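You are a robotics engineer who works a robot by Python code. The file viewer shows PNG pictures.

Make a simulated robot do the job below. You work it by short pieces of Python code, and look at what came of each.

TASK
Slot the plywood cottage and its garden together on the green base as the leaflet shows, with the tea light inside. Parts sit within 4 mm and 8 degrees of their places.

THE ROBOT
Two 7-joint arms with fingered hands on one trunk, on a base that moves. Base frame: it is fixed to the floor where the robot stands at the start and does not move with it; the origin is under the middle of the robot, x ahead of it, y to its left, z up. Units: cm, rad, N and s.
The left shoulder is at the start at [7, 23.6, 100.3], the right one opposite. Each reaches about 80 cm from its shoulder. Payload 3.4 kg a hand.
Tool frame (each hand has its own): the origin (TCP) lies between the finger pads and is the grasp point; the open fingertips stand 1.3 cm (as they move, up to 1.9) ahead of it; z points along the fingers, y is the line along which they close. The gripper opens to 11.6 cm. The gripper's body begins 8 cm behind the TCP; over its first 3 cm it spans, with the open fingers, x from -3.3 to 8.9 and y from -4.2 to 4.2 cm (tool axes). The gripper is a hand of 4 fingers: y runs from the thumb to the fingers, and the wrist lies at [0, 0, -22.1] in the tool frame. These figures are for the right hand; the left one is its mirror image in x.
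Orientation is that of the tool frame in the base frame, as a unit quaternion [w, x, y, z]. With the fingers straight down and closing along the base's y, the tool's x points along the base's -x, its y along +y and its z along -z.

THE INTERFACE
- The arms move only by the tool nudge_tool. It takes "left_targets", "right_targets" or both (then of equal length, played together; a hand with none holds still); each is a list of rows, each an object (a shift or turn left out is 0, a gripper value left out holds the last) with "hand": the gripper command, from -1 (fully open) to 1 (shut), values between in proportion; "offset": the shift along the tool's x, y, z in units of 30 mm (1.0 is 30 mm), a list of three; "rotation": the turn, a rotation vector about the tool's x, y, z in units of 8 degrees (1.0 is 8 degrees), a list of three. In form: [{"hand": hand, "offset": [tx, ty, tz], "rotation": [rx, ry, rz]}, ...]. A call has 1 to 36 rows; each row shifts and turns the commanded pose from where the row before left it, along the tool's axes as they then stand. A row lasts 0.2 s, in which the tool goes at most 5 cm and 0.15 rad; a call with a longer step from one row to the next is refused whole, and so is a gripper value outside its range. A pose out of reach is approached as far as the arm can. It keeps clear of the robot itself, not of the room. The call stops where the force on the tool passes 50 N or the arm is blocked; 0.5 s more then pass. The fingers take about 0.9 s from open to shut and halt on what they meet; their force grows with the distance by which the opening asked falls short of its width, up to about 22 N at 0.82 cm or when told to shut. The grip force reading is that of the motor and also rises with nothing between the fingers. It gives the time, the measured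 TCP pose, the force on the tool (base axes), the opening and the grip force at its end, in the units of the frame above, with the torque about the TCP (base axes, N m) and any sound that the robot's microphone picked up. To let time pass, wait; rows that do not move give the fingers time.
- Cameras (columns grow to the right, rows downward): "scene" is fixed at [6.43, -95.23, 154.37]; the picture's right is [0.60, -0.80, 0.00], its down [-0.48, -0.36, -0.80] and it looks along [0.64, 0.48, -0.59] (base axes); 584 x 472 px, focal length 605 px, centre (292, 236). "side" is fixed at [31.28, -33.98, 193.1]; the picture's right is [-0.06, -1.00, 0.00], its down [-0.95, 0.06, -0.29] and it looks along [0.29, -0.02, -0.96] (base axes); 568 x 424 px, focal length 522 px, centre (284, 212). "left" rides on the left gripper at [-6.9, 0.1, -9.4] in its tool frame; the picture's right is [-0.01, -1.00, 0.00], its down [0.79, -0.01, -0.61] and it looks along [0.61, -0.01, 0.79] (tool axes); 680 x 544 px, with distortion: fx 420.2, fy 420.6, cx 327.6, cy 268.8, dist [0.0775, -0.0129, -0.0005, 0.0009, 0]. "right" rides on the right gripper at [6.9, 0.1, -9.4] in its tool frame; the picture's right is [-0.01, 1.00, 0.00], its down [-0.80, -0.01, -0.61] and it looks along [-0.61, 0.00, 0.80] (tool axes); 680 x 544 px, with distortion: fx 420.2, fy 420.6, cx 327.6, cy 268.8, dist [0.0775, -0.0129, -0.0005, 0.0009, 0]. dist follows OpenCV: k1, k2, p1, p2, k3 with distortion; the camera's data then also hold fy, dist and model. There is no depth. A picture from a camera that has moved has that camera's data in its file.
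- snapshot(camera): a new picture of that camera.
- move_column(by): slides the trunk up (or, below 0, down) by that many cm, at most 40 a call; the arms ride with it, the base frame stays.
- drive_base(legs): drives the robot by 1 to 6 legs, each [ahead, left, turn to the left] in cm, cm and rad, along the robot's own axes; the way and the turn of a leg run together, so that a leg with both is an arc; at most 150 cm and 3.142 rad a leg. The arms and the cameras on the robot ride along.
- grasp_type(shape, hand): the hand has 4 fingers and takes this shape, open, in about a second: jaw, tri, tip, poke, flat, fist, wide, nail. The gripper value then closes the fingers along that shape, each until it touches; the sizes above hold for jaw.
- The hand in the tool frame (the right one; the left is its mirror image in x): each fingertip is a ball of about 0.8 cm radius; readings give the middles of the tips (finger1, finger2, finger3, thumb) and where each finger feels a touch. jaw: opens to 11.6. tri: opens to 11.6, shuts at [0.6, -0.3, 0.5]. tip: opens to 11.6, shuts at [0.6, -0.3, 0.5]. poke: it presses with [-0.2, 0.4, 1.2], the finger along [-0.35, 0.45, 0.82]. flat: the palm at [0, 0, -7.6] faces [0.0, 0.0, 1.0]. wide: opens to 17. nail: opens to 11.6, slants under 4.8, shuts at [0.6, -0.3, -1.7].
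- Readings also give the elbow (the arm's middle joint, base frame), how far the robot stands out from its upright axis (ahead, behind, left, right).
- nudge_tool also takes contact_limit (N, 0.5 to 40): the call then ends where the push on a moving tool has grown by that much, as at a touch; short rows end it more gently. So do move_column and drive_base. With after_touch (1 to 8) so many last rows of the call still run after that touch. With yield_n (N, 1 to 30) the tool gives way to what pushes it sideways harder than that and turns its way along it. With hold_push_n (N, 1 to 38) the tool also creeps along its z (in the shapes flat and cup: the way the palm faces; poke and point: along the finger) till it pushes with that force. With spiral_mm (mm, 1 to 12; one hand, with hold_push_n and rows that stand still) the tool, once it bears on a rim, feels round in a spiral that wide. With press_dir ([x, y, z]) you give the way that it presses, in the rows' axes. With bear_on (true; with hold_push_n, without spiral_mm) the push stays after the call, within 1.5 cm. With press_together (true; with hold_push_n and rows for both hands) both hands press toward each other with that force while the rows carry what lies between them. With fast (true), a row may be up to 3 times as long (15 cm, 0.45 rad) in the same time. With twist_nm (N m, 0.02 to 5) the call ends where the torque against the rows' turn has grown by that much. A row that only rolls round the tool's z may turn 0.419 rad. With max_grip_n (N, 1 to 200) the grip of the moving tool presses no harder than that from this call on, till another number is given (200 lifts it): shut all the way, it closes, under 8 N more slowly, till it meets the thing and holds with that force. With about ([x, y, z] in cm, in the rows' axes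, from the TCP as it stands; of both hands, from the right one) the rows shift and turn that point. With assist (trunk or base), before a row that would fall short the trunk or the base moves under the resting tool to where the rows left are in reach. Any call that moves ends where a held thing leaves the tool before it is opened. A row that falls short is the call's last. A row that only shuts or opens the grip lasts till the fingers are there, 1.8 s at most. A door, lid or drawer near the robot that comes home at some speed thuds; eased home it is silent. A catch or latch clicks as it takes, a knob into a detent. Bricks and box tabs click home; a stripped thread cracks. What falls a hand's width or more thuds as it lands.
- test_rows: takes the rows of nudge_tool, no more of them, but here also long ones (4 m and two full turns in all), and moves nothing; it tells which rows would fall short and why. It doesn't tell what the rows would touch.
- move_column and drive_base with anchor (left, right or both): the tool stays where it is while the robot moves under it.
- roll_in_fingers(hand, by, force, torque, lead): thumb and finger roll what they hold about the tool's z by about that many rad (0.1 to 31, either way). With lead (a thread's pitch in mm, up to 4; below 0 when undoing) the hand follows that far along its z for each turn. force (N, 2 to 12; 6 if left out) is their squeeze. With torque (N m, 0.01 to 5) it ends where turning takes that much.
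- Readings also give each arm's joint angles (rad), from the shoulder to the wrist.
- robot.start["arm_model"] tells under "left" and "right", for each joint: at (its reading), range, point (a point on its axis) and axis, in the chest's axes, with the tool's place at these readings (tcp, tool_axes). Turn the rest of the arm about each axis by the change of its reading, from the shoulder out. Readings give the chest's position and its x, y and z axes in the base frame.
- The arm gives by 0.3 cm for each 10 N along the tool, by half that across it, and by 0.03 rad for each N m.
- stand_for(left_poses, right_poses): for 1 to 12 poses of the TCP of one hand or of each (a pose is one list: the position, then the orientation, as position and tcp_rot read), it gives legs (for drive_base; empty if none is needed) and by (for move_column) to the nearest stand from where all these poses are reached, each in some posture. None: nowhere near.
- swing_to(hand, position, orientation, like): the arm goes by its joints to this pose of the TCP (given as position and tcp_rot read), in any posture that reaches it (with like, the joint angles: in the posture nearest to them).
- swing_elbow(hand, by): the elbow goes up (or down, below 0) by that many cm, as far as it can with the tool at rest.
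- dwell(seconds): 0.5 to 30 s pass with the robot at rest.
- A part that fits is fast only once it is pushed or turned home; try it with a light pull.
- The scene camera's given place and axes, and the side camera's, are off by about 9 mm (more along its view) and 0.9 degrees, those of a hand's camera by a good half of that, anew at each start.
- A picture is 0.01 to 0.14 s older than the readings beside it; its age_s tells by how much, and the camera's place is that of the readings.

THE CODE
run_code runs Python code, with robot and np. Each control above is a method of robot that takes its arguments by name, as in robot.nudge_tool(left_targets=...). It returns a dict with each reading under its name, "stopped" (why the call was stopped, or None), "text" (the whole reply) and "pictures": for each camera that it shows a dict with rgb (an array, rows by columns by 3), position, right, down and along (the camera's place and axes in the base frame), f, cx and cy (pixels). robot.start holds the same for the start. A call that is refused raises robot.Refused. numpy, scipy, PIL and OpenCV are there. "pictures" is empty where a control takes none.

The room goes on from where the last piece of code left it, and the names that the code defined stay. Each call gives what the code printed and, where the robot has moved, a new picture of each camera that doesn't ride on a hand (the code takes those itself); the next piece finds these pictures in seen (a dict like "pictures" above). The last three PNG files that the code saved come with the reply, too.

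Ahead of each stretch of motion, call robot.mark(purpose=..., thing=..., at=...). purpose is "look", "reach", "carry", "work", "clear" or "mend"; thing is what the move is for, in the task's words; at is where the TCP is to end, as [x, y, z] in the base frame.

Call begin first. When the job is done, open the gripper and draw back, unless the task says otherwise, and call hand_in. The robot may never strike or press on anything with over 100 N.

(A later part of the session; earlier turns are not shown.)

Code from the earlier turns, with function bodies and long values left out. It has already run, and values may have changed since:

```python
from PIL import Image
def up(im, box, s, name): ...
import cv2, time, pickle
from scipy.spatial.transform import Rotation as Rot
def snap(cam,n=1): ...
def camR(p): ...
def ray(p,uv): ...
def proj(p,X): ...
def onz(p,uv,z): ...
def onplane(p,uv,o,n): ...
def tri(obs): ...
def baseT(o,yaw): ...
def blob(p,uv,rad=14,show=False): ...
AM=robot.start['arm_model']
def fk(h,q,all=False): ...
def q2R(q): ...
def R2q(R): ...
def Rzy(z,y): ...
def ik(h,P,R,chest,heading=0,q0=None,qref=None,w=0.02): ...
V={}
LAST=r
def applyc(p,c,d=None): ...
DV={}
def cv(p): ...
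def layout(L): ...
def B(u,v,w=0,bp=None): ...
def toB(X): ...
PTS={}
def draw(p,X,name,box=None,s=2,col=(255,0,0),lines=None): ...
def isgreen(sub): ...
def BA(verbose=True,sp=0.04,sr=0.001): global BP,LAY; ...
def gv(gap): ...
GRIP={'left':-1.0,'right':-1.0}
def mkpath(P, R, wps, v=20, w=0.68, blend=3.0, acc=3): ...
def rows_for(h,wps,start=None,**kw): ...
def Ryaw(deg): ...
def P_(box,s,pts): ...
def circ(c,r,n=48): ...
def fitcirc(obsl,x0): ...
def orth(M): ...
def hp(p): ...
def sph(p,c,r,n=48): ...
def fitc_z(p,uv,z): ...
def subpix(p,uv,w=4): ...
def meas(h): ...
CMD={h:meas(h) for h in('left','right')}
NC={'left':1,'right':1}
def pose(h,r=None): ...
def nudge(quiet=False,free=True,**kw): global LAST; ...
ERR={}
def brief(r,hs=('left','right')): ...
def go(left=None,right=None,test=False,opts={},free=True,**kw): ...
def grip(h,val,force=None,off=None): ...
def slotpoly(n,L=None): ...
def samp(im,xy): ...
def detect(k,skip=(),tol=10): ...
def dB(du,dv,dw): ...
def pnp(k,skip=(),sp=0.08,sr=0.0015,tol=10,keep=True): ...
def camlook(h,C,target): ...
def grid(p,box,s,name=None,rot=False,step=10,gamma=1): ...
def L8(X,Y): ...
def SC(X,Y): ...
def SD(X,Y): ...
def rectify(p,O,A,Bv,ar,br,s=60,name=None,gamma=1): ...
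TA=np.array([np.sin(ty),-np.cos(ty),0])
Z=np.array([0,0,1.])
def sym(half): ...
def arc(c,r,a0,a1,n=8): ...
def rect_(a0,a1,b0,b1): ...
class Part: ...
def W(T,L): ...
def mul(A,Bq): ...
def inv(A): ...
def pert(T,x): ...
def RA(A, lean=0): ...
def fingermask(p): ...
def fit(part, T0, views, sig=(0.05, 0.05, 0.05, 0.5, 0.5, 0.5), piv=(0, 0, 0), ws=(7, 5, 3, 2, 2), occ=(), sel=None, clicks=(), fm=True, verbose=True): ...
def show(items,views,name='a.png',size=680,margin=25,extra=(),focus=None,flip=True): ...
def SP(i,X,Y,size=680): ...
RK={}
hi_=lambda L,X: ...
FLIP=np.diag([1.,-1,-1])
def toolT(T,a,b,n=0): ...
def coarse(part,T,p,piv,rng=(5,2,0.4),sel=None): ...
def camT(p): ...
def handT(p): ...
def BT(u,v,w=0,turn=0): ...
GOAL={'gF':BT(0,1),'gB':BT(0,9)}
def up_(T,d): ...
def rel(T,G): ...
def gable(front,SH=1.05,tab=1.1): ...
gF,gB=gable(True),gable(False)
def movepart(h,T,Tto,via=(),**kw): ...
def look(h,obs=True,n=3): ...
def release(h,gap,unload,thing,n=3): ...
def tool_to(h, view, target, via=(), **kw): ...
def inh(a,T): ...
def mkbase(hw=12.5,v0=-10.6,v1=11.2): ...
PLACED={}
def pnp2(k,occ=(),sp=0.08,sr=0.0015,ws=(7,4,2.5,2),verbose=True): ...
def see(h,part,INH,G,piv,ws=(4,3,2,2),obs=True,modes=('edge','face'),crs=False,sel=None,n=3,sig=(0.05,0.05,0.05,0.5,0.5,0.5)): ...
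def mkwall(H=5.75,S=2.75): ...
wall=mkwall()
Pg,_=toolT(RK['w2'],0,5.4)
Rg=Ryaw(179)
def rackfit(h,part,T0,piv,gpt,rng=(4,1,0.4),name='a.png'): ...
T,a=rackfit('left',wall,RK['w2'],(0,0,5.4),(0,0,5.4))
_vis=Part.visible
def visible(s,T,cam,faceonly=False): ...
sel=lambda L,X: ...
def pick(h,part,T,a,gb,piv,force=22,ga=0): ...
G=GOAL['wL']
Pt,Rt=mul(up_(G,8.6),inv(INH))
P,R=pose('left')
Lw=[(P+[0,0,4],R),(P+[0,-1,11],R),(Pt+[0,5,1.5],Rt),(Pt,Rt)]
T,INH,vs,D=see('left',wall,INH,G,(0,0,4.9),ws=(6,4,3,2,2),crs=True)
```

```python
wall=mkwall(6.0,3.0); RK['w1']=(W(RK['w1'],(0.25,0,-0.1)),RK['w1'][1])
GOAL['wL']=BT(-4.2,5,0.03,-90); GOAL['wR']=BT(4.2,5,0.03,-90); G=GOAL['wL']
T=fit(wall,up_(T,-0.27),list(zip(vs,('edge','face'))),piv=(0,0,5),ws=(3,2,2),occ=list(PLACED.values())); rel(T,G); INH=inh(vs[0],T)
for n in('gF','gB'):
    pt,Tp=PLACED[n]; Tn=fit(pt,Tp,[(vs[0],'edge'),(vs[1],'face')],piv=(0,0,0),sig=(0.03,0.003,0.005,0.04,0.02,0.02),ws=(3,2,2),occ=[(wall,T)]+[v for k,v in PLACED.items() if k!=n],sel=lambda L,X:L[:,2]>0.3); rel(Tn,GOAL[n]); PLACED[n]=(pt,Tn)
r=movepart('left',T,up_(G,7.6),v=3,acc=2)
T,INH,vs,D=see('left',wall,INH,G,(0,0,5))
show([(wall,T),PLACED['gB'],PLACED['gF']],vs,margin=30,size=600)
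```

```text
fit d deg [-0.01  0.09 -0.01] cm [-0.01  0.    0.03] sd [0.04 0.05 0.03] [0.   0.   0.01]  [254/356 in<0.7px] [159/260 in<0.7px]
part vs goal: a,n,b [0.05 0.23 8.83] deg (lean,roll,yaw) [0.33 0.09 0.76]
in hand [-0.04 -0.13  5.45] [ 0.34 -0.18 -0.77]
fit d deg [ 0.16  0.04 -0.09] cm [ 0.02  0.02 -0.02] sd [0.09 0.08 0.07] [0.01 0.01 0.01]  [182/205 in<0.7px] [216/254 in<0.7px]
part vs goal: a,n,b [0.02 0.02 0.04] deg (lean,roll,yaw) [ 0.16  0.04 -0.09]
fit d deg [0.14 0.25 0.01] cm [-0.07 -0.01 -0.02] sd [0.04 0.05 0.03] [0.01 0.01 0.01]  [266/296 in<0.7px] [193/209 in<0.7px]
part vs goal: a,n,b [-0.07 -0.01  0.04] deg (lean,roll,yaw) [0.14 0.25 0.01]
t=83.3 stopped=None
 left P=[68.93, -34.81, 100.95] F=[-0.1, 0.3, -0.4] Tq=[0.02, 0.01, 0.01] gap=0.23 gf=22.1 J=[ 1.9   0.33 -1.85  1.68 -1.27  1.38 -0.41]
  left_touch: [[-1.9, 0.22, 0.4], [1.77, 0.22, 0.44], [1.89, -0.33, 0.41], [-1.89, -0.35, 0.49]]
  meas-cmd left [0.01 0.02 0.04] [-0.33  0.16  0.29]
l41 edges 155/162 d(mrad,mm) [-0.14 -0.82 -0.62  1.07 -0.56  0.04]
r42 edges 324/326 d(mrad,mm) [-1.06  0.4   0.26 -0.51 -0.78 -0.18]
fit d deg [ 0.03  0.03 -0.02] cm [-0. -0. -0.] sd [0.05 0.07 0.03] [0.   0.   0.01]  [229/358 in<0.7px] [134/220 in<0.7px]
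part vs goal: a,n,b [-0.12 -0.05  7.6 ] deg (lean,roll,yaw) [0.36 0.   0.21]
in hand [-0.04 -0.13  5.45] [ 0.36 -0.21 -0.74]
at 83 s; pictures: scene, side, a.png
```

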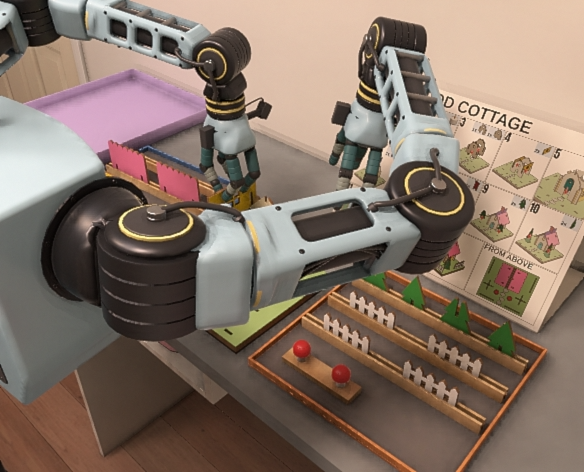

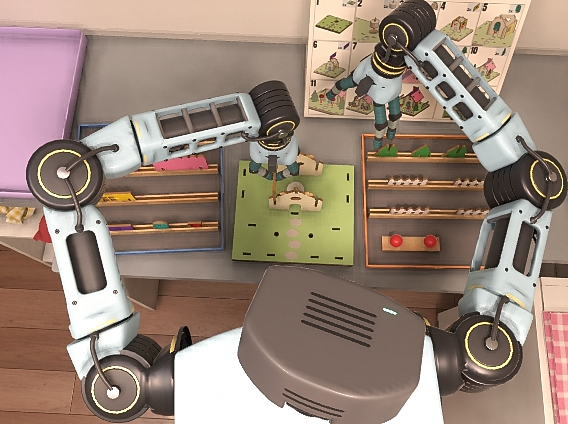

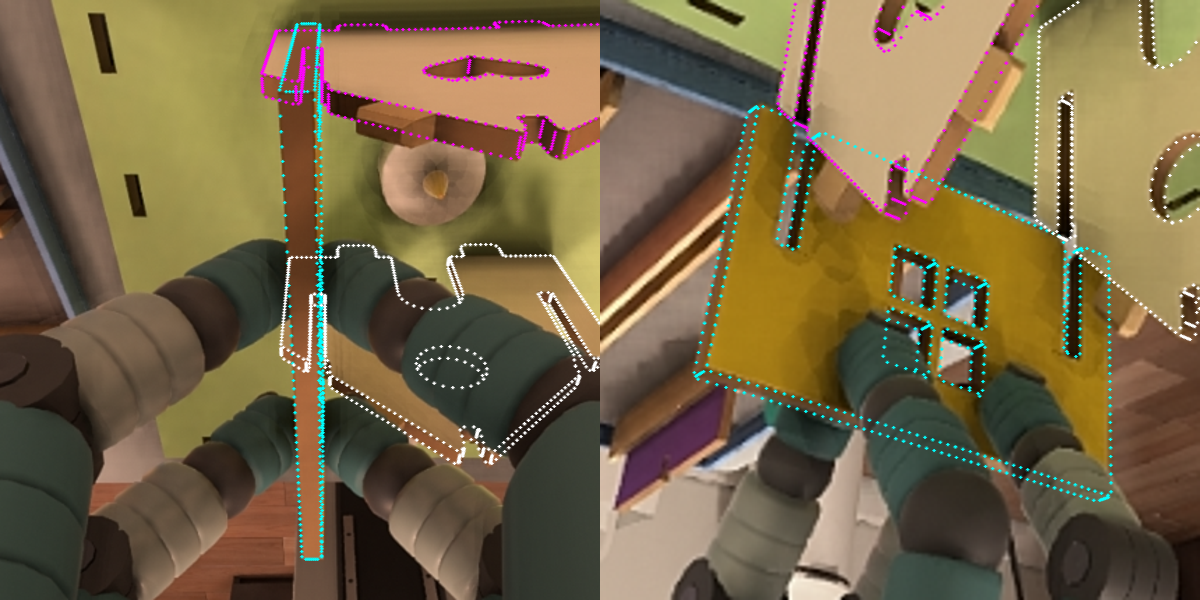

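```python
r=movepart('left',T,up_(G,4.9),via=[up_(G,7.2)],v=2.5,acc=1,blend=0.2,opts=dict(contact_limit=4))
T,INH,vs,D=see('left',wall,INH,G,(0,0,5))
if not r['stopped'] and np.abs(D[0][:2]).max()<0.2:
    r=movepart('left',T,up_(G,-0.3),via=[up_(G,4.6)],v=2.2,acc=1,blend=0.2,opts=dict(contact_limit=7))
    T,INH,vs,D=see('left',wall,INH,G,(0,0,5))
show([(wall,T),PLACED['gB'],PLACED['gF']],vs,margin=30,size=600)
```

```text
t=85.0 stopped=None
 left P=[68.7, -35.02, 98.23] F=[0.1, 0.5, -0.3] Tq=[0.0, -0.01, 0.01] gap=0.23 gf=21.7 J=[ 1.86  0.31 -1.88  1.69 -1.32  1.34 -0.4 ]
  left_touch: [[-1.91, 0.26, 0.37], [1.82, 0.21, 0.42], [1.88, -0.21, 0.41], [-1.88, -0.29, 0.4]]
  meas-cmd left [-0.02 -0.1   0.03] [ 0.22  0.01 -0.1 ]
l43 edges 139/145 d(mrad,mm) [ 1.05 -0.38 -0.34  0.22  0.42  0.46]
r44 edges 326/327 d(mrad,mm) [-1.05  0.41  0.21 -0.55 -0.76 -0.15]
fit d deg [ 0.2  -0.32 -0.03] cm [ 0.02 -0.01 -0.04] sd [0.05 0.07 0.03] [0.   0.   0.01]  [223/356 in<0.7px] [93/177 in<0.7px]
part vs goal: a,n,b [ 0.1  -0.07  4.92] deg (lean,roll,yaw) [-0.3  -0.31 -0.3 ]
in hand [ 0.   -0.14  5.49] [ 0.56  0.11 -0.72]
t=88.5 stopped=stopped in row 12 (left hand): the force on the tool changed by as much as was asked; the commanded pose now lies on the row's line, as far along as the tool got
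 left P=[68.81, -35.0, 93.2] F=[-2.4, 0.4, 3.3] Tq=[-0.02, -0.04, 0.03] gap=0.23 gf=22.9 J=[ 1.78  0.29 -1.94  1.68 -1.41  1.25 -0.37]
  left_touch: [[-1.87, 0.24, 0.44], [1.87, 0.17, 0.37], [1.88, -0.27, 0.3], [-1.88, -0.27, 0.37]]
  stopped in row 12 (left hand): the force on the tool changed by as much as was asked; the commanded pose now lies on the row's line, as far along as the tool got
  meas-cmd left [ 0.04 -0.06  0.23] [ 0.08 -0.01  0.13]
STOPPED stopped in row 12 (left hand): the force on the tool changed by as much as was asked; the commanded pose now lies on the row's line, as far along as the tool got
l45 edges 114/117 d(mrad,mm) [ 0.8   0.66 -0.82 -0.37  0.69  0.21]
r46 edges 320/321 d(mrad,mm) [-1.15  0.42  0.23 -0.3  -0.78 -0.28]
fit d deg [-0.03  0.42 -0.3 ] cm [-0.   -0.    0.01] sd [0.09 0.11 0.04] [0.01 0.   0.01]  [185/296 in<0.7px] [53/93 in<0.7px]
part vs goal: a,n,b [-0.05  0.02 -0.07] deg (lean,roll,yaw) [ 0.03  0.44 -0.08]
in hand [-0.03 -0.14  5.48] [ 0.53 -0.31 -0.42]
at 88 s; pictures: scene, side, a.png
```

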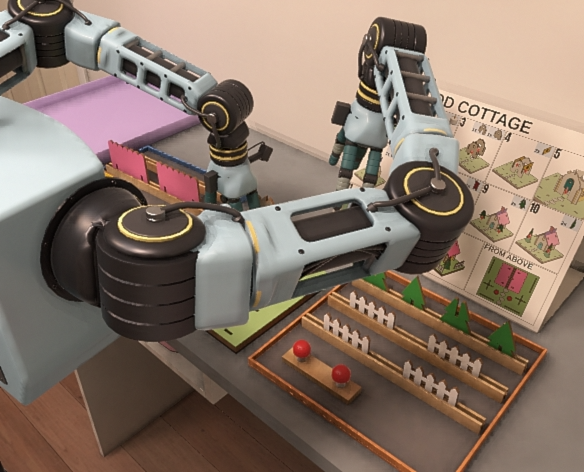

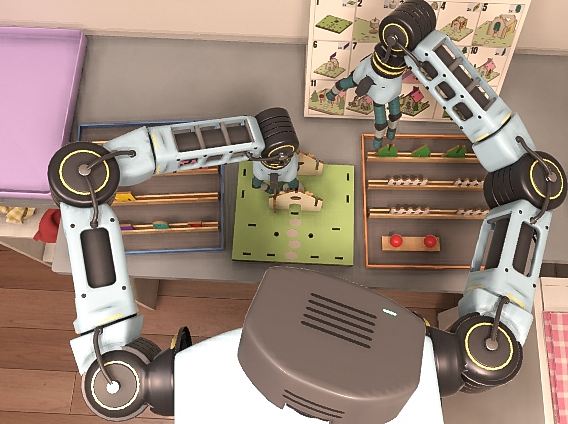

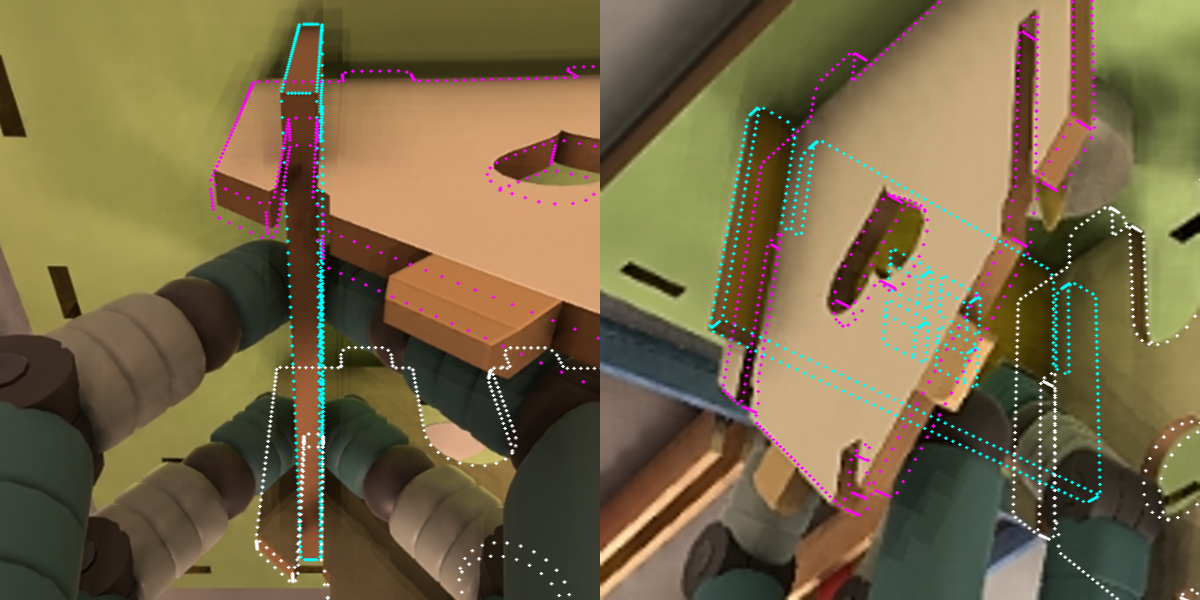

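```python
PLACED['wL']=(wall,GOAL['wL'])
release('left',2.4,0.1,'side wall')
P,R=pose('left'); Pg,_=toolT(RK['w1'],0,5.6); Rg=Ryaw(179)
robot.mark(purpose="reach",thing="side wall",at=list(Pg))
r=go(left=[(P+dB(0,-0.05,9.5),R),(Pg+[0,-3,10],Rg,gv(3)),(Pg+[0,0,7],Rg),(Pg+[0,0,2.2],Rg)],v=18,blend=1.2)
def rackfit(h,part,T0,piv,gpt,rng=(3,1,0.4),name='a.png',zmin=88.7):
    V['g']=snap(h,3); a=cv('g'); sel=lambda L,X:X[:,2]>zmin
    T=coarse(part,T0,a,piv,rng=rng,sel=sel); T=fit(part,T,[(a,'edge')],piv=piv,sig=(0.01,0.002,0.01,0.3,0.1,0.06),ws=(6,4,3,2),sel=sel)
    print('grasp in tool',mul(inv(handT(a)),(W(T,gpt),T[1]))[0],np.degrees(Rot.from_matrix(handT(a)[1].T@T[1]@FLIP).as_rotvec()))
    if name: show([(part,T)],[a],size=560,margin=30,name=name)
    return T,a
T,a=rackfit('left',wall,RK['w1'],(0,0,5.6),(0,0,5.6))
V['ob']=snap('right',3); b=pnp2('ob')
for n in('gF','gB'):
    pt,Tp=PLACED[n]; Tn=fit(pt,Tp,[(b,'face')],piv=(0,0,0),sig=(0.03,0.003,0.005,0.04,0.02,0.02),ws=(4,3,2,2),occ=[v for k,v in PLACED.items() if k!=n],sel=lambda L,X:L[:,2]>0.3); rel(Tn,GOAL[n]); PLACED[n]=(pt,Tn)
```

```text
t=95.4 stopped=None
 left P=[68.93, -0.02, 94.26] F=[0.3, -0.2, 0.9] Tq=[0.03, 0.04, -0.03] gap=3.02 gf=0.0 J=[ 2.    1.28 -2.18  1.86 -1.51  1.34  0.51]
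  meas-cmd left [0.29 0.1  0.07] [-0.23 -0.35 -0.37]
coarse [-0.2   0.   -0.07]
fit d deg [-0.68  0.06  0.18] cm [0.07 0.01 0.03] sd [0.1  0.11 0.04] [0.01 0.   0.02]  [202/269 in<0.7px]
grasp in tool [0.08 0.39 2.29] [-0.21 -0.36 -0.48]
ob edges 324/326 d(mrad,mm) [ 0.    0.19 -0.74 -0.02 -1.1   0.05]
fit d deg [-0.12 -0.03 -0.12] cm [0.01 0.01 0.  ] sd [0.17 0.14 0.15] [0.02 0.02 0.02]  [167/213 in<0.7px]
part vs goal: a,n,b [0.03 0.03 0.04] deg (lean,roll,yaw) [ 0.04  0.01 -0.21]
fit d deg [-0.3  -0.05 -0.15] cm [ 0.02 -0.01  0.01] sd [0.12 0.14 0.12] [0.02 0.02 0.02]  [149/153 in<0.7px]
part vs goal: a,n,b [-0.05 -0.02  0.05] deg (lean,roll,yaw) [-0.16  0.2  -0.14]
at 95 s; pictures: scene, side, a.png
```

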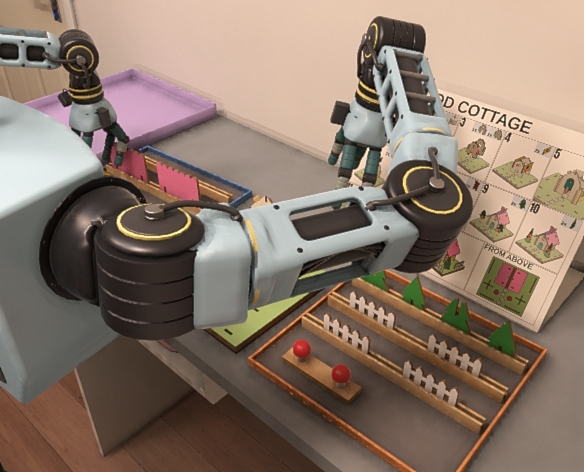

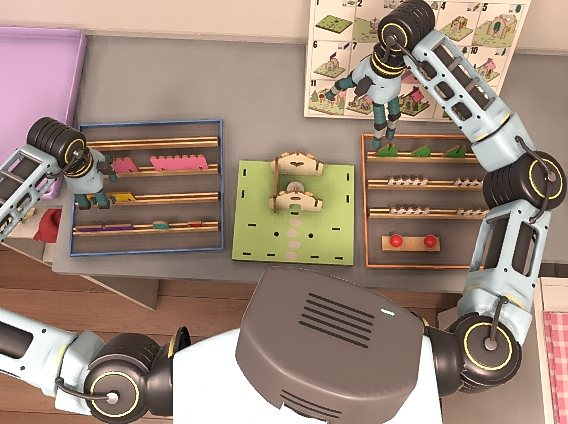

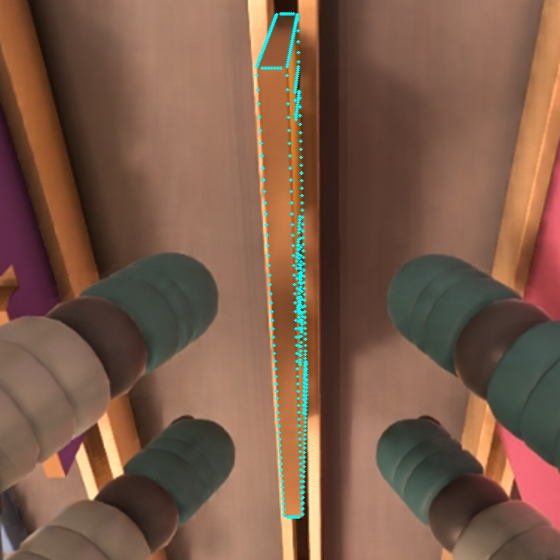

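```python
INH=pick('left',wall,T,a,5.5,(0,0,5.4)); G=GOAL['wR']
Pt,Rt=mul(up_(G,8.5),inv(INH)); P,R=pose('left')
Lw=[(P+[0,0,4],R),(P+[0,-2,13],R),(np.r_[Pt[0],Pt[1]+14,107.3],Rt),(np.r_[Pt[:2],107.3],Rt),(Pt,Rt)]
go(left=Lw,test=True)
robot.mark(purpose="carry",thing="side wall",at=list(Pt-[0,0,8.6]))
r=go(left=Lw,v=18,blend=1.5)
T,INH,vs,D=see('left',wall,INH,G,(0,0,5),ws=(6,4,3,2,2),crs=True)
show([(wall,T),PLACED['gB'],PLACED['gF']],vs,margin=30,size=560)
```

```text
t=97.0 stopped=None
 left P=[68.39, -0.27, 91.83] F=[0.1, 0.0, 0.0] Tq=[-0.01, 0.0, 0.0] gap=3.02 gf=0.1 J=[ 1.92  1.29 -2.15  1.87 -1.55  1.31  0.54]
  meas-cmd left [ 0.02 -0.03 -0.  ] [-0.2  -0.07 -0.13]
t=98.9 stopped=None
 left P=[68.39, -0.29, 91.84] F=[0.6, -0.6, 0.1] Tq=[-0.03, -0.01, 0.06] gap=0.29 gf=22.3 J=[ 1.92  1.29 -2.15  1.87 -1.55  1.31  0.54]
  left_mean force: [0.11, -0.23, 0.1]
  left_touch: [[-1.83, 0.28, 0.45], [1.97, 0.26, 0.47], [1.94, -0.17, 0.59], [-1.83, -0.23, 0.3]]
  right_mean force: [0.17, 0.08, -0.14]
  meas-cmd left [ 0.02 -0.04  0.01] [-0.18 -0.14 -0.  ]
  tips [[-1.95, 0.71, 0.34], [1.84, 0.86, 0.42], [1.89, -0.7, 0.55], [-1.92, -0.73, 0.31]]
23 every row is in reach
left fingertips at the last pose, as now bent (base frame): [[69.9, -42.8, 101.5], [66.2, -42.3, 101.5], [66.0, -43.8, 101.4], [69.8, -44.2, 101.6]]
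t=105.0 stopped=None
 left P=[68.28, -43.39, 102.02] F=[0.9, -0.1, 0.6] Tq=[0.02, -0.03, 0.0] gap=0.25 gf=22.3 J=[ 1.87  0.05 -1.78  1.44 -1.25  1.43 -0.34]
  left_touch: [[-1.8, 0.3, 0.41], [1.9, 0.35, 0.34], [1.85, -0.23, 0.49], [-1.93, -0.14, 0.32]]
  meas-cmd left [ 0.29 -0.04  0.18] [ 0.14  0.09 -0.04]
l47 edges 150/159 d(mrad,mm) [-0.33 -0.86 -0.83  0.57  0.06 -0.79]
r48 edges 312/313 d(mrad,mm) [-0.53  0.03 -0.6  -0.45 -1.52  0.09]
coarse [ 1.4 -0.5  0. ]
fit d deg [ 0.2   1.1  -0.51] cm [-0.15  0.    0.13] sd [0.05 0.05 0.03] [0.   0.   0.01]  [233/356 in<0.7px] [172/256 in<0.7px]
part vs goal: a,n,b [-0.54  0.12  8.82] deg (lean,roll,yaw) [ 1.49  0.99 -1.05]
in hand [-0.25 -0.14  5.37] [ 1.61 -1.11  0.99]
at 105 s; pictures: scene, side, a.png
```

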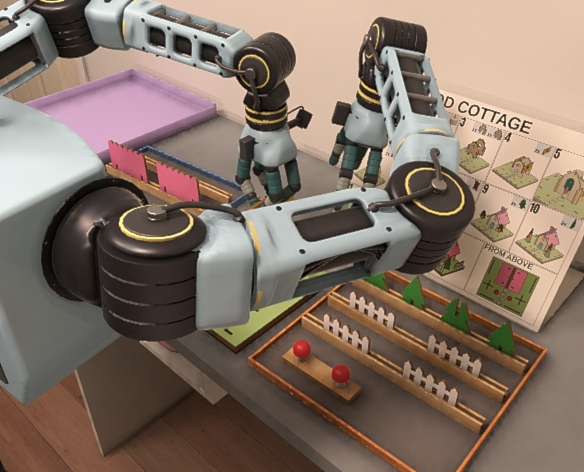

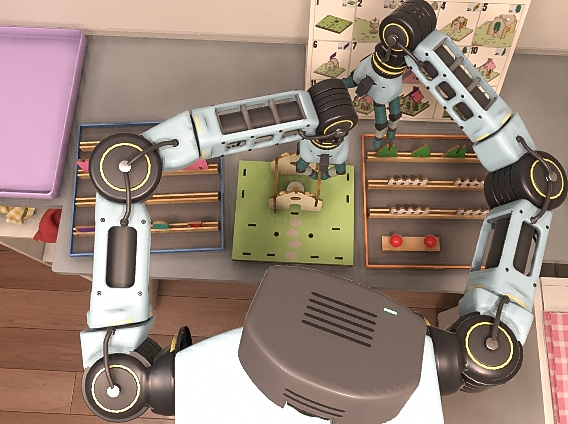

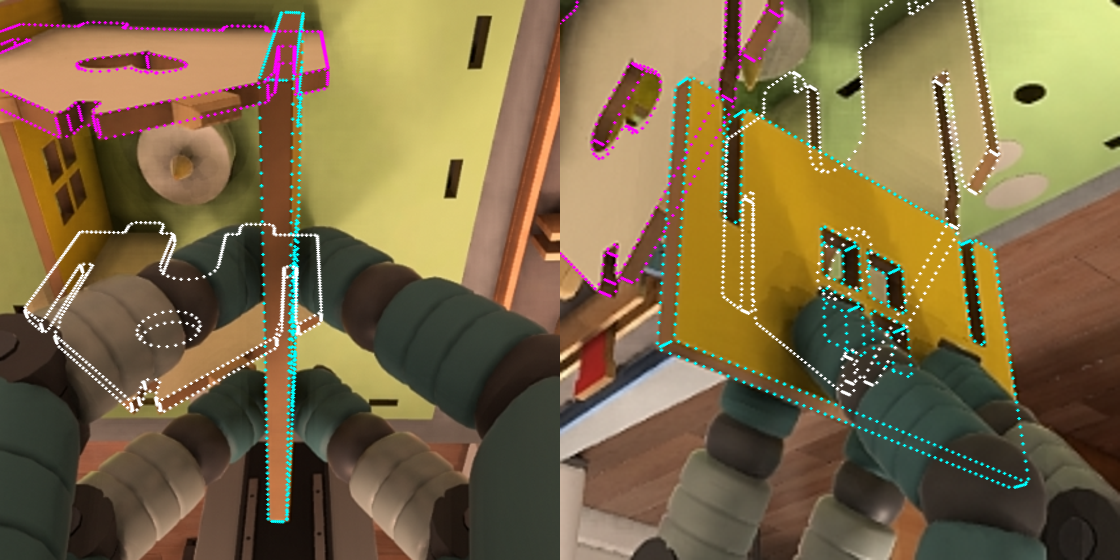

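```python
def nudge(quiet=False,free=True,**kw):
    global LAST
    r=robot.nudge_tool(**kw); LAST=r
    for h in('left','right'):
        rows=kw.get(h+'_targets')
        if not rows: continue
        P,R=CMD[h]
        for row in rows:
            if 'hand' in row: GRIP[h]=row['hand']
            P=P+R@np.array(row.get('offset',[0,0,0]))*3; R=R@Rot.from_rotvec(np.radians(8)*np.array(row.get('rotation',[0,0,0]),float)).as_matrix()
        Pm,Rm=meas(h); ERR[h]=(Pm-P,np.degrees(Rot.from_matrix(Rm@R.T).as_rotvec()))
        if r['stopped'] or 'hold_push_n' in kw or 'yield_n' in kw: CMD[h]=(Pm,Rm); NC[h]=1
        elif free and np.linalg.norm(r[h+'_force'])<2.5:
            g=max(1/(NC[h]+1),0.25); NC[h]+=1; CMD[h]=(P+g*(Pm-P),orth(R+g*(Rm-R)))
        else: CMD[h]=(P,R)
        if not quiet: print('t=%.1f %s P=%s F=%s gap=%s gf=%s err=%s J=%s'%(r['clock'],h,r[h+'_position'],r[h+'_force'],r[h+'_finger_gap'],r[h+'_gripper_force'],ERR[h][0],np.round(r[h+'_joint angles'],1)))
    for k,v in r.items():
        if 'sound' in k or 'heard' in k or 'short' in k or 'microphone' in k: print('  !!',k,v)
    return r
def insert(h,part,T,INH,G,piv,stages,limit=7,over=0.3,tol=0.22,axis=None,**kw):
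    mv=(lambda d:up_(G,d)) if axis is None else (lambda d:(G[0]+np.array(axis)*d,G[1])); ax=Z if axis is None else np.array(axis)
    for i,s in enumerate(list(stages)+[-over]):
        cur=(T[0]-G[0])@ax; last=i==len(stages)
        r=movepart(h,T,mv(s),via=[mv(max(cur-0.15 if i else cur-0.4,s+0.05))],v=2.0 if last else 2.5,acc=1,blend=0.1,opts=dict(contact_limit=limit if last else 4))
        T,INH,vs,D=see(h,part,INH,G,piv,**kw); lat=(T[0]-G[0])-ax*((T[0]-G[0])@ax)
        if r['stopped'] or (i and np.abs(lat).max()>tol) or np.abs(lat).max()>0.32: break
    return T,INH,vs,D
_p2=pnp2
def pnp2(k,occ=(),verbose=False,**kw):
    p=_p2(k,occ,verbose=verbose,**kw); d=DV[k]
    if np.abs(d[3:]).max()>0.25 or np.abs(d[:3]).max()>0.005: print('  !! large camera correction',k,d*[1000,1000,1000,10,10,10])
    return p
T,INH,vs,D=insert('left',wall,T,INH,G,(0,0,5),[7.7,4.9])
show([(wall,T)],vs,margin=30,size=500)
```

```text
t=106.3 left P=[67.54, -43.27, 100.82] F=[1.1, 0.5, -0.1] gap=0.25 gf=22.2 err=[ 0.01 -0.02 -0.04] J=[ 1.9  0.  -1.8  1.4 -1.2  1.4 -0.3]
fit d deg [0.09 0.26 0.01] cm [-0.02  0.    0.03] sd [0.04 0.07 0.03] [0.   0.   0.01]  [228/360 in<0.7px] [155/256 in<0.7px]
part vs goal: a,n,b [0.2  0.08 7.64] deg (lean,roll,yaw) [ 0.36  0.16 -0.02]
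in hand [-0.29 -0.15  5.34] [ 1.7  -1.37  0.97]
t=108.2 left P=[67.8, -43.26, 98.05] F=[-0.7, -0.9, -0.1] gap=0.25 gf=22.2 err=[0.02 0.09 0.01] J=[ 1.8  0.  -1.8  1.4 -1.3  1.4 -0.3]
fit d deg [ 0.01 -0.42  0.02] cm [ 0.02  0.   -0.03] sd [0.05 0.06 0.03] [0.   0.   0.01]  [236/357 in<0.7px] [113/186 in<0.7px]
part vs goal: a,n,b [ 0.04 -0.2   4.88] deg (lean,roll,yaw) [-0.35 -0.27  0.03]
in hand [-0.23 -0.15  5.36] [ 1.71 -0.94  0.96]
t=111.6 left P=[67.85, -43.34, 93.21] F=[-0.9, 0.6, 4.3] gap=0.25 gf=22.1 err=[0.03 0.09 0.28] J=[ 1.7 -0.  -1.9  1.4 -1.4  1.3 -0.3]
fit d deg [-0.46  0.06 -0.14] cm [-0.01 -0.    0.04] sd [0.07 0.11 0.04] [0.01 0.   0.01]  [184/258 in<0.7px] [62/99 in<0.7px]
part vs goal: a,n,b [-0.02  0.   -0.03] deg (lean,roll,yaw) [-0.55  0.11 -0.13]
in hand [-0.24 -0.11  5.32] [ 1.25 -1.01  1.09]
at 112 s; pictures: scene, side, a.png
```

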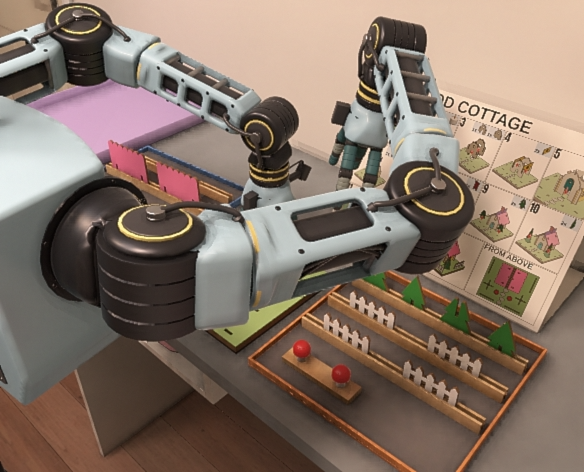

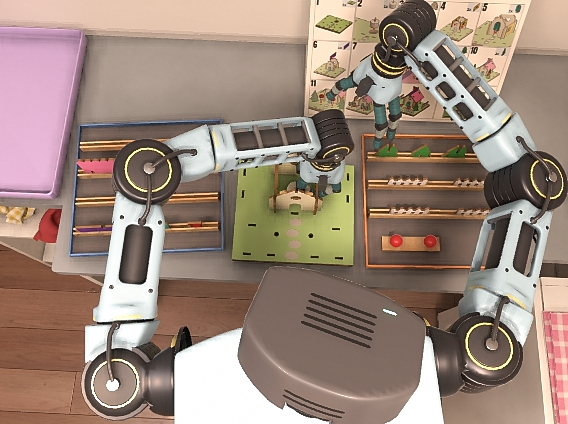

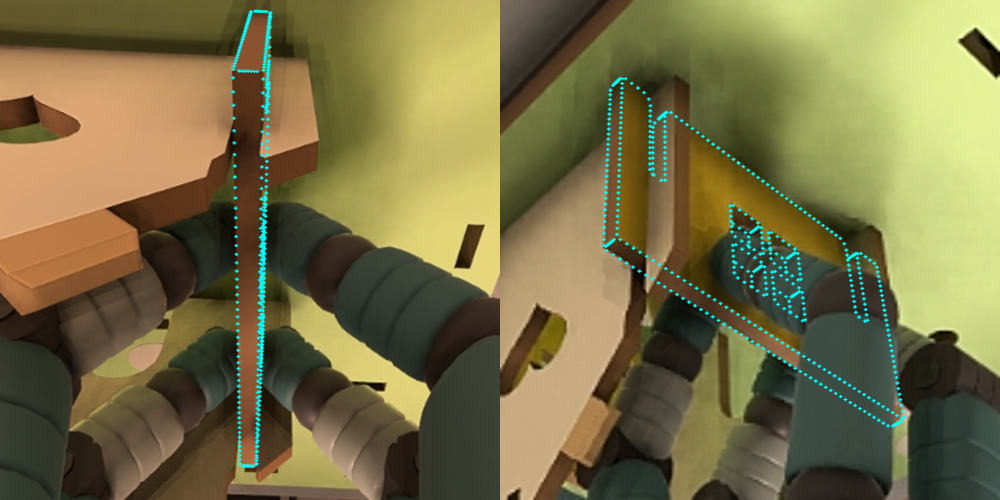

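```python
PLACED['wR']=(wall,GOAL['wR'])
door=Part([sym([(0,-1.1),(0.65,-1.1),(0.8,-0.8),(0.8,0),(1.5,0)]+arc((0,3.05),1.5,0,90,9)),sym([(0,2.5),(0.42,2.9),(0.6,3.25),(0.5,3.55),(0.25,3.62),(0,3.4)])[::-1]],t=0.48,use=lambda a,b:(b>-0.05)&~((np.abs(a)<0.8)&(b>2)&(b<3.9)))
T0=((PTS['ch_TL']+PTS['ch_TR'])/2*[1,1,0]+TA*-7.0+[0.24,0,87.55],RA(TA))
fv=[(cv('l8'),'face'),(cv('scene1'),'face'),(cv('side'),'face')]
RK['door']=fit(door,T0,fv,piv=(0,0,3),ws=(3,2,1.5,1.5),sel=lambda L,X:X[:,2]>88.9,fm=False,sig=(0.02,0.005,0.01,0.3,0.3,0.3)); print(W(RK['door'],(0,0,2.8)))
def doorgrasp(th,hb=2.8,off=0.12):  # tool pose in the door frame (A,N,Up); pinch by the x=+1.9 pair of the left hand
    t=np.radians(th); z=np.array([0,np.sin(t),-np.cos(t)]); x=np.array([0,np.cos(t),np.sin(t)]); R=np.array([x,np.cross(z,x),z]).T
    return (np.array([0,-off,hb])-R@np.array([1.9,0,0.45]),R)
GOAL['door']=BT(0,0,0.03)
ch=np.array(LAST['chest position']); print(ch,LAST['left_joint angles'])
for dz in(0,6,12):
    for nm,Tq in(('pick',RK['door']),('place',GOAL['door'])):
        P,R=mul(Tq,doorgrasp(31))
        for q0 in([1.0,1.2,-1.8,2.2,-1.8,1.2,2.4],[0.3,0.6,-0.8,2.2,-2.4,1.2,2.6],[0.3,0.6,-0.8,2.2,-2.4,1.2,-2.6]):
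            q,e,el=ik('left',P,R,ch+[0,0,dz],-0.003,np.array(q0)); print(dz,nm,q,round(e,3),el)
```

```text
fit d deg [ 0.05  0.01 -0.03] cm [-0.02 -0.01 -0.05] sd [0.92 0.28 0.48] [0.02 0.04 0.1 ]  [32/32 in<0.7px] [32/32 in<0.7px] [2/13 in<0.7px]
[ 61.97 -10.9   90.3 ]
[ 25.19 -36.84 120.24] [1.728, -0.009, -1.897, 1.414, -1.353, 1.309, -0.3]
0 pick [ 1.29  1.52 -1.78  2.49 -2.36  1.06  2.73] 0.585 [ 36.04  14.07 118.41]
0 pick [-0.36  1.   -0.03  2.49 -2.48  1.42  2.31] 0.584 [ 29.67   9.87 105.26]
0 pick [ 1.97  1.09 -2.55  2.49 -2.48  1.19 -2.98] 0.793 [ 46.06  10.37 123.49]
0 place [ 0.78  0.3  -1.4   2.17 -2.83  1.85  2.98] 0.0 [ 51.39  -7.73 101.39]
0 place [ 0.77  0.3  -1.39  2.17 -2.84  1.85  2.97] 0.0 [ 51.17  -7.78 101.16]
0 place [ 1.18  0.31 -1.69  2.17 -2.54  1.69 -2.98] 0.0 [ 56.82  -7.46 109.64]
6 pick [-0.35  1.32 -0.42  2.48 -2.84  1.08  2.75] 0.047 [ 31.98  13.14 117.95]
6 pick [-0.46  1.24 -0.29  2.48 -2.84  1.1   2.66] 0.045 [ 30.3   12.51 116.3 ]
6 pick [ 1.72  1.23 -2.55  2.47 -2.84  1.1  -2.98] 0.265 [ 42.97  12.15 125.44]
6 place [ 0.75  0.34 -1.48  2.06 -2.84  1.67  2.98] 0.175 [ 50.53  -6.72 106.86]
6 place [ 0.75  0.34 -1.48  2.06 -2.84  1.67  2.98] 0.175 [ 50.53  -6.72 106.86]
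6 place [ 1.07  0.31 -1.78  2.06 -2.7   1.59 -2.98] 0.0 [ 55.37  -7.39 112.78]
12 pick [-0.58  0.82 -0.15  2.29 -2.84  1.03  2.22] 0.235 [ 24.05   6.54 114.71]
12 pick [-0.59  0.81 -0.15  2.29 -2.84  1.03  2.21] 0.235 [ 23.9    6.37 114.59]
12 pick [ 1.58  1.14 -2.51  2.29 -2.84  0.93 -2.98] 0.339 [ 45.04  11.07 130.  ]
12 place [ 0.73  0.34 -1.55  1.9  -2.84  1.51  2.98] 0.337 [ 49.97  -6.7  112.34]
12 place [ 0.73  0.34 -1.55  1.9  -2.84  1.51  2.98] 0.337 [ 49.97  -6.7  112.34]
12 place [ 0.95  0.3  -1.83  1.92 -2.83  1.47 -2.98] 0.0 [ 53.67  -7.72 116.07]
at 112 s; pictures: none, as the robot has not moved
```

```python
def fkb(h,Q):
    m=AM[h]; n=len(Q); R=np.tile(np.eye(3),(n,1,1)); t=np.zeros((n,3)); J=np.zeros((n,6,7)); ps=[];axs=[]
    for i in range(7):
        a=np.array(m['axis'][i]); a/=np.linalg.norm(a); p=np.array(m['point'][i]); ps.append(R@p+t); axs.append(R@a)
        Ri=Rot.from_rotvec(np.outer(Q[:,i]-m['at'][i],a)).as_matrix(); t=np.einsum('nij,nj->ni',R,p-Ri@p)+t; R=R@Ri
    T=R@np.array(m['tcp'])+t
    for i in range(7): J[:,:3,i]=np.cross(axs[i],T-ps[i])/20; J[:,3:,i]=axs[i]
    return T,R@orth(np.array(m['tool_axes']).T),J,ps[3]
def iks(h,P,R,chest,n=200,seed=0):
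    rg=np.array(AM[h]['range']); Q=np.random.RandomState(seed).uniform(rg[:,0],rg[:,1],(n,7)); Pl=P-chest
    for it in range(50):
        T,Rt,J,el=fkb(h,Q); e=np.c_[(Pl-T)/20,Rot.from_matrix(R@Rt.transpose(0,2,1)).as_rotvec()]
        dq=np.einsum('nji,nj->ni',J,np.linalg.solve(J@J.transpose(0,2,1)+0.003*np.eye(6),e[...,None])[...,0]); dq*=np.minimum(1,0.5/np.abs(dq).max(1))[:,None]
        Q=Q+dq; Q[:,[4,6]]=(Q[:,[4,6]]+np.pi)%(2*np.pi)-np.pi; Q[:,:4]=np.clip(Q[:,:4],rg[:4,0],rg[:4,1])
    ok=(np.abs(e).max(1)<2e-3)&(el[:,2]+chest[2]>99)&(Q[:,2]<0.6); mg=np.minimum(Q-rg[:,0],rg[:,1]-Q).min(1); return Q[ok],mg[ok],el[ok]+chest
def best(h,T,chest,lab=''):
    Q,mg,el=iks(h,T[0],T[1],chest); s=lab
    for br in(1,-1):
        k=np.where(Q[:,5]*br>0)[0]
        if len(k) and mg[k].max()>0: j=k[mg[k].argmax()]; s+=' | %.2f %s'%(mg[j],np.round(Q[j],1).tolist())
        else: s+=' | --'
    print(s)
def doorgrasp(th,hb=2.8,off=0.12,far=False):
    t=np.radians(th); z=np.array([0,np.sin(t),-np.cos(t)]); x=np.array([0,np.cos(t),np.sin(t)])*(-1 if far else 1); R=np.array([x,np.cross(z,x),z]).T
    return (np.array([0,-off,hb])-R@np.array([-1.9 if far else 1.9,0,0.45]),R)
def roofgrasp(h,ph=18,b=5.3):
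    t=np.radians(ph); z=np.array([0,np.cos(t),-np.sin(t)]); x=np.array([0,np.sin(t),np.cos(t)])*(1 if h=='right' else -1); R=np.array([x,np.cross(z,x),z]).T
    return (np.array([0,0,b])-R@np.array([0,0,-0.1]),R)
def roofgoal(sd):  # sd=-1 left, +1 right; frame A, N (inward), Up (ridge edge -> eave)
    U=dB(sd*1,0,-1)/2**.5; N=dB(-sd*1,0,-1)/2**.5; A=np.cross(N,U); O=B(0,5,11.77)+U*0.75-N*0.24; return (O,np.array([A,N,U]).T)
RK['r1']=((PTS['r1_holeL']+PTS['r1_holeR'])/2*[1,1,0]+[0.24,0,86.5],RA(TA)); RK['r2']=((PTS['r2_holeL']+PTS['r2_holeR'])/2*[1,1,0]+[0.24,0,86.5],RA(TA))
for d in([0,0,0],[0,0,8],[-6,0,0]):
    print(d)
    for far in(False,True):
        best('left',mul(RK['door'],doorgrasp(30,far=far)),ch+d,'door pick far=%d'%far); best('left',mul(GOAL['door'],doorgrasp(30,far=far)),ch+d,'door place far=%d'%far)
    best('left',mul(RK['r1'],roofgrasp('left')),ch+d,'roof1 pick'); best('left',mul(roofgoal(-1),roofgrasp('left')),ch+d,'roofL place')
for d in([0,14,0],[0,20,0],[-4,20,-8]):
    print(d); best('right',mul(RK['r2'],roofgrasp('right')),ch+d,'roof2 pick'); best('right',mul(roofgoal(1),roofgrasp('right')),ch+d,'roofR place')
```

```text
[0, 0, 0]
door pick far=0 | -- | --
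door place far=0 | 0.35 [2.0, -0.0, -2.2, 2.2, -2.1, 1.1, -2.5] | 0.35 [1.9, 0.0, -2.2, 2.2, 1.0, -1.2, 0.6]
door pick far=1 | -- | --
door place far=1 | 0.35 [1.9, 0.1, -2.1, 2.2, -2.1, 1.2, 0.6] | 0.35 [2.0, -0.0, -2.2, 2.2, 1.1, -1.1, -2.5]
roof1 pick | 0.41 [-0.5, 1.4, -0.2, 2.1, 2.4, 0.6, 0.4] | 0.41 [-0.6, 0.9, 0.1, 2.1, -0.2, -0.4, 2.6]
roofL place | 0.78 [1.4, 0.9, -1.8, 1.7, -0.5, 0.7, 0.0] | 0.33 [0.5, 0.6, -0.6, 1.7, 1.7, -1.3, -2.7]
[0, 0, 8]
door pick far=0 | -- | 0.09 [-0.6, -0.3, 0.2, 2.4, 0.0, -1.3, -2.0]
door place far=0 | 0.37 [1.5, 0.1, -2.2, 2.0, -2.4, 1.3, -2.6] | 0.50 [1.3, 0.2, -2.0, 2.0, 0.6, -1.4, 0.4]
door pick far=1 | -- | 0.09 [-0.6, -0.2, 0.1, 2.4, 0.1, -1.3, 1.3]
door place far=1 | 0.38 [1.5, 0.1, -2.2, 2.0, -2.4, 1.3, 0.6] | 0.43 [-0.0, 0.1, -0.9, 2.0, -0.4, -1.6, 2.3]
roof1 pick | 0.66 [0.9, 1.3, -1.8, 1.9, 2.2, 0.8, 0.8] | 0.66 [-0.4, 0.6, 0.1, 1.9, 0.0, -0.2, 2.1]
roofL place | 0.96 [1.0, 0.8, -1.6, 1.6, -0.7, 0.8, -0.0] | 0.11 [0.3, 0.4, -0.5, 1.6, 1.5, -1.3, -2.9]
[-6, 0, 0]
door pick far=0 | 0.08 [-0.2, 0.9, -0.2, 2.4, -2.6, 1.4, 2.3] | 0.08 [-0.7, 2.4, 0.1, 2.4, 0.5, -0.7, 0.5]
door place far=0 | 0.32 [2.0, 0.0, -2.2, 2.0, -2.0, 1.0, -2.7] | 0.51 [1.7, 0.2, -2.0, 2.0, 0.9, -1.2, 0.3]
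door pick far=1 | 0.08 [-0.9, 1.9, 0.4, 2.4, -2.5, 0.9, -0.1] | 0.08 [-0.7, 2.5, 0.1, 2.4, 0.5, -0.6, -2.6]
door place far=1 | 0.51 [1.7, 0.2, -2.0, 2.0, -2.2, 1.2, 0.3] | 0.32 [1.9, 0.1, -2.2, 2.0, 1.1, -1.0, -2.7]
roof1 pick | 0.37 [1.5, 1.4, -2.2, 1.9, 2.5, 0.7, 0.7] | 0.59 [-0.2, 0.8, -0.1, 1.9, 0.0, -0.4, 2.4]
roofL place | 1.07 [1.2, 0.7, -1.4, 1.4, -0.7, 0.9, 0.1] | 0.23 [0.6, 0.3, -0.4, 1.4, 1.5, -1.5, -2.8]
[0, 14, 0]
roof2 pick | 0.28 [0.7, 0.1, -1.5, 1.6, 2.6, 1.5, -0.1] | 0.33 [1.3, -0.1, -2.0, 1.6, 0.1, -1.7, -2.7]
roofR place | 0.72 [1.4, 1.4, -1.8, 1.8, -0.4, 0.9, -0.2] | 0.26 [-0.9, 2.3, 0.0, 1.8, -2.6, -0.9, 2.2]
[0, 20, 0]
roof2 pick | 0.24 [0.7, 0.3, -1.5, 1.8, 2.6, 1.5, -0.0] | 0.34 [1.4, 0.1, -2.2, 1.8, 0.1, -1.7, -2.5]
roofR place | 0.86 [1.2, 1.4, -1.6, 1.7, -0.4, 1.1, -0.2] | 0.23 [-0.9, 2.3, -0.1, 1.7, -2.6, -1.1, 2.2]
[-4, 20, -8]
roof2 pick | 0.20 [1.9, -0.0, -2.3, 1.9, -2.7, 1.5, 0.7] | 0.41 [1.7, 0.1, -2.2, 1.9, 0.4, -1.5, -2.5]
roofR place | 0.81 [1.5, 1.4, -1.7, 1.6, -0.4, 1.2, -0.0] | 0.21 [-0.7, 2.3, -0.1, 1.6, -2.7, -1.2, 2.5]
at 112 s; pictures: none, as the robot has not moved
```

```python
def mrg(h,T,chest,br=(1,)):
    Q,mg,el=iks(h,T[0],T[1],chest,n=70); k=np.isin(np.sign(Q[:,5]),br); return mg[k].max() if k.any() else -1
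ridgeT=(np.array([62.2,0.4,90.4]),Ryaw(179)); ridgeG=(B(0,5,12.5),Ryaw(84))
keys=[('left',mul(RK['door'],doorgrasp(30,far=True)),(1,)),('left',mul(GOAL['door'],doorgrasp(30,far=True)),(1,)),('left',ridgeT,(1,)),('left',ridgeG,(1,)),('left',up_(ridgeG,4),(1,)),
 ('left',mul(RK['r1'],roofgrasp('left')),(1,-1)),('left',mul(roofgoal(-1),roofgrasp('left')),(1,)),('right',mul(RK['r2'],roofgrasp('right')),(1,-1)),('right',mul(roofgoal(1),roofgrasp('right')),(1,))]
t=time.time()
for dx in(-4,-7,-10):
  for dy in(5,8,11):
    for dz in(0,):
        print(dx,dy,dz,np.array([mrg(h,T,ch+[dx,dy,dz],br) for h,T,br in keys]))
print(time.time()-t)
```

```text
-4 5 0 [0.02 0.45 0.51 0.37 0.36 0.46 1.   0.08 0.76]
-4 8 0 [0.04 0.35 0.49 0.25 0.24 0.33 0.96 0.21 0.79]
-4 11 0 [0.07 0.25 0.47 0.11 0.1  0.4  0.88 0.23 0.83]
-7 5 0 [0.12 0.46 0.6  0.31 0.29 0.56 0.95 0.04 0.9 ]
-7 8 0 [0.14 0.35 0.61 0.16 0.15 0.41 0.88 0.18 0.93]
-7 11 0 [ 0.17  0.25  0.6  -1.   -1.    0.37  0.8   0.26  0.98]
-10 5 0 [ 0.23  0.47  0.6   0.2   0.18  0.65  0.86 -1.    1.05]
-10 8 0 [ 0.24  0.34  0.59 -1.   -1.    0.35  0.79  0.13  1.03]
-10 11 0 [ 0.27  0.24  0.62 -1.   -1.    0.4   0.7   0.22  0.98]
2.4790098667144775
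at 112 s; pictures: none, as the robot has not moved
```

```python
release('left',2.4,0.15,'side wall')
P,R=pose('left'); r=go(left=[(P+dB(0,0,11),R)],v=14)
robot.mark(purpose="reach",thing="door",at=list(P+[-6.5,7.5,11]))
r=robot.drive_base(legs=[[-6.5,7.5,0]]); LAST=r; print(r['stopped'],r['chest position'],r['chest axes'])
for h in('left','right'): CMD[h]=meas(h); NC[h]=1
ch=np.array(r['chest position'])
Po,Ro=camlook('right',B(24.5,-8,17),B(0,2,6)); print(Po,toB(Po)); best('right',(Po,Ro),ch,'obs')
Pg,Rg=mul(RK['door'],doorgrasp(30,far=True))
Lw=[(Pg+[1,-8,12],Ryaw(89),gv(4.8)),(Pg+[0,0,5.5],Rg)]; Rw=[(Po,Ro)]
go(left=Lw,right=Rw,test=True)
```

```text
t=114.8 left P=[67.52, -43.27, 104.04] F=[0.5, -0.2, 0.3] gap=2.52 gf=0.0 err=[-0.26  0.13 -0.  ] J=[ 1.9  0.  -1.7  1.4 -1.2  1.5 -0.3]
None [18.49, -29.33, 120.23] [[1.0, 0.0032, -0.0031], [-0.0031, 1.0, 0.0008], [0.0031, -0.0008, 1.0]]
[ 57.98 -52.73 100.24] [14.6  -3.87 12.33]
obs | 0.22 [2.2, 1.6, -2.2, 2.3, -1.4, 1.1, 1.2] | 0.22 [2.1, 1.6, -2.1, 2.3, 1.8, -1.1, -2.0]
11 every row is in reach
left fingertips at the last pose, as now bent (base frame): [[61.9, -9.0, 95.8], [58.6, -8.9, 93.9], [58.6, -12.9, 93.8], [61.8, -13.0, 95.8]]
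right fingertips at the last pose, as now bent (base frame): [[51.4, -50.6, 98.8], [53.1, -47.8, 100.7], [64.7, -54.1, 100.8], [63.1, -56.9, 99.0]]
at 117 s; pictures: scene, side
```

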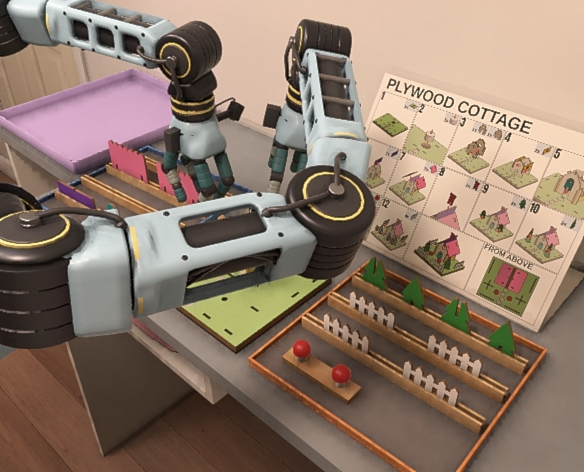

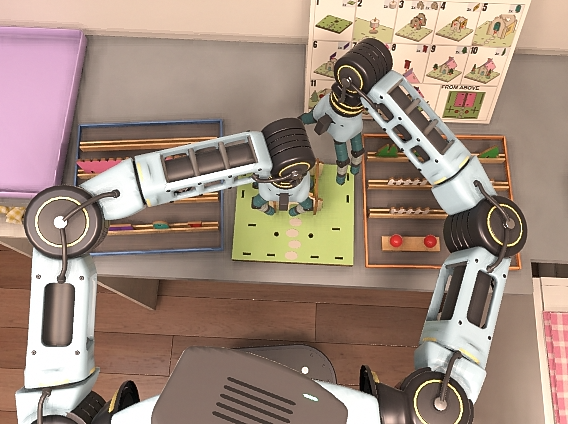

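```python
robot.mark(purpose="reach",thing="door",at=list(Pg))
r=go(left=Lw,right=Rw,v=16)
V['g']=snap('left',4); a=cv('g'); V['ob']=snap('right',4); b=pnp2('ob',verbose=True)
T=fit(door,RK['door'],[(a,'edge')],piv=(0,0,3),sig=(0.02,0.005,0.02,0.3,0.3,0.05),ws=(8,5,3,2),sel=lambda L,X:X[:,2]>88.7)
show([(door,T)],[a],size=680,margin=60)
Image.fromarray(b['rgb']).rotate(180).save('b.png')
```

```text
t=120.5 left P=[60.12, -11.0, 95.26] F=[-0.5, -0.7, -0.5] gap=4.79 gf=0.0 err=[ 0.11 -0.14  0.11] J=[ 1.9  1.1 -2.1  2.5 -2.2  1.2 -0. ]
t=120.5 right P=[57.96, -52.63, 100.37] F=[0.0, -0.4, -0.3] gap=11.51 gf=0.1 err=[-0.09  0.17  0.1 ] J=[ 1.   1.6 -1.   2.3 -1.4  1.1  1.2]
ob edges 328/329 d(mrad,mm) [ 0.17 -1.38 -1.09  0.76 -0.64  0.72]
fit d deg [-1.06  0.    0.26] cm [ 0.   -0.12  0.  ] sd [0.72 0.29 0.41] [0.18 0.02 0.05]  [27/37 in<0.7px]
at 121 s; pictures: scene, side, a.png, b.png
```

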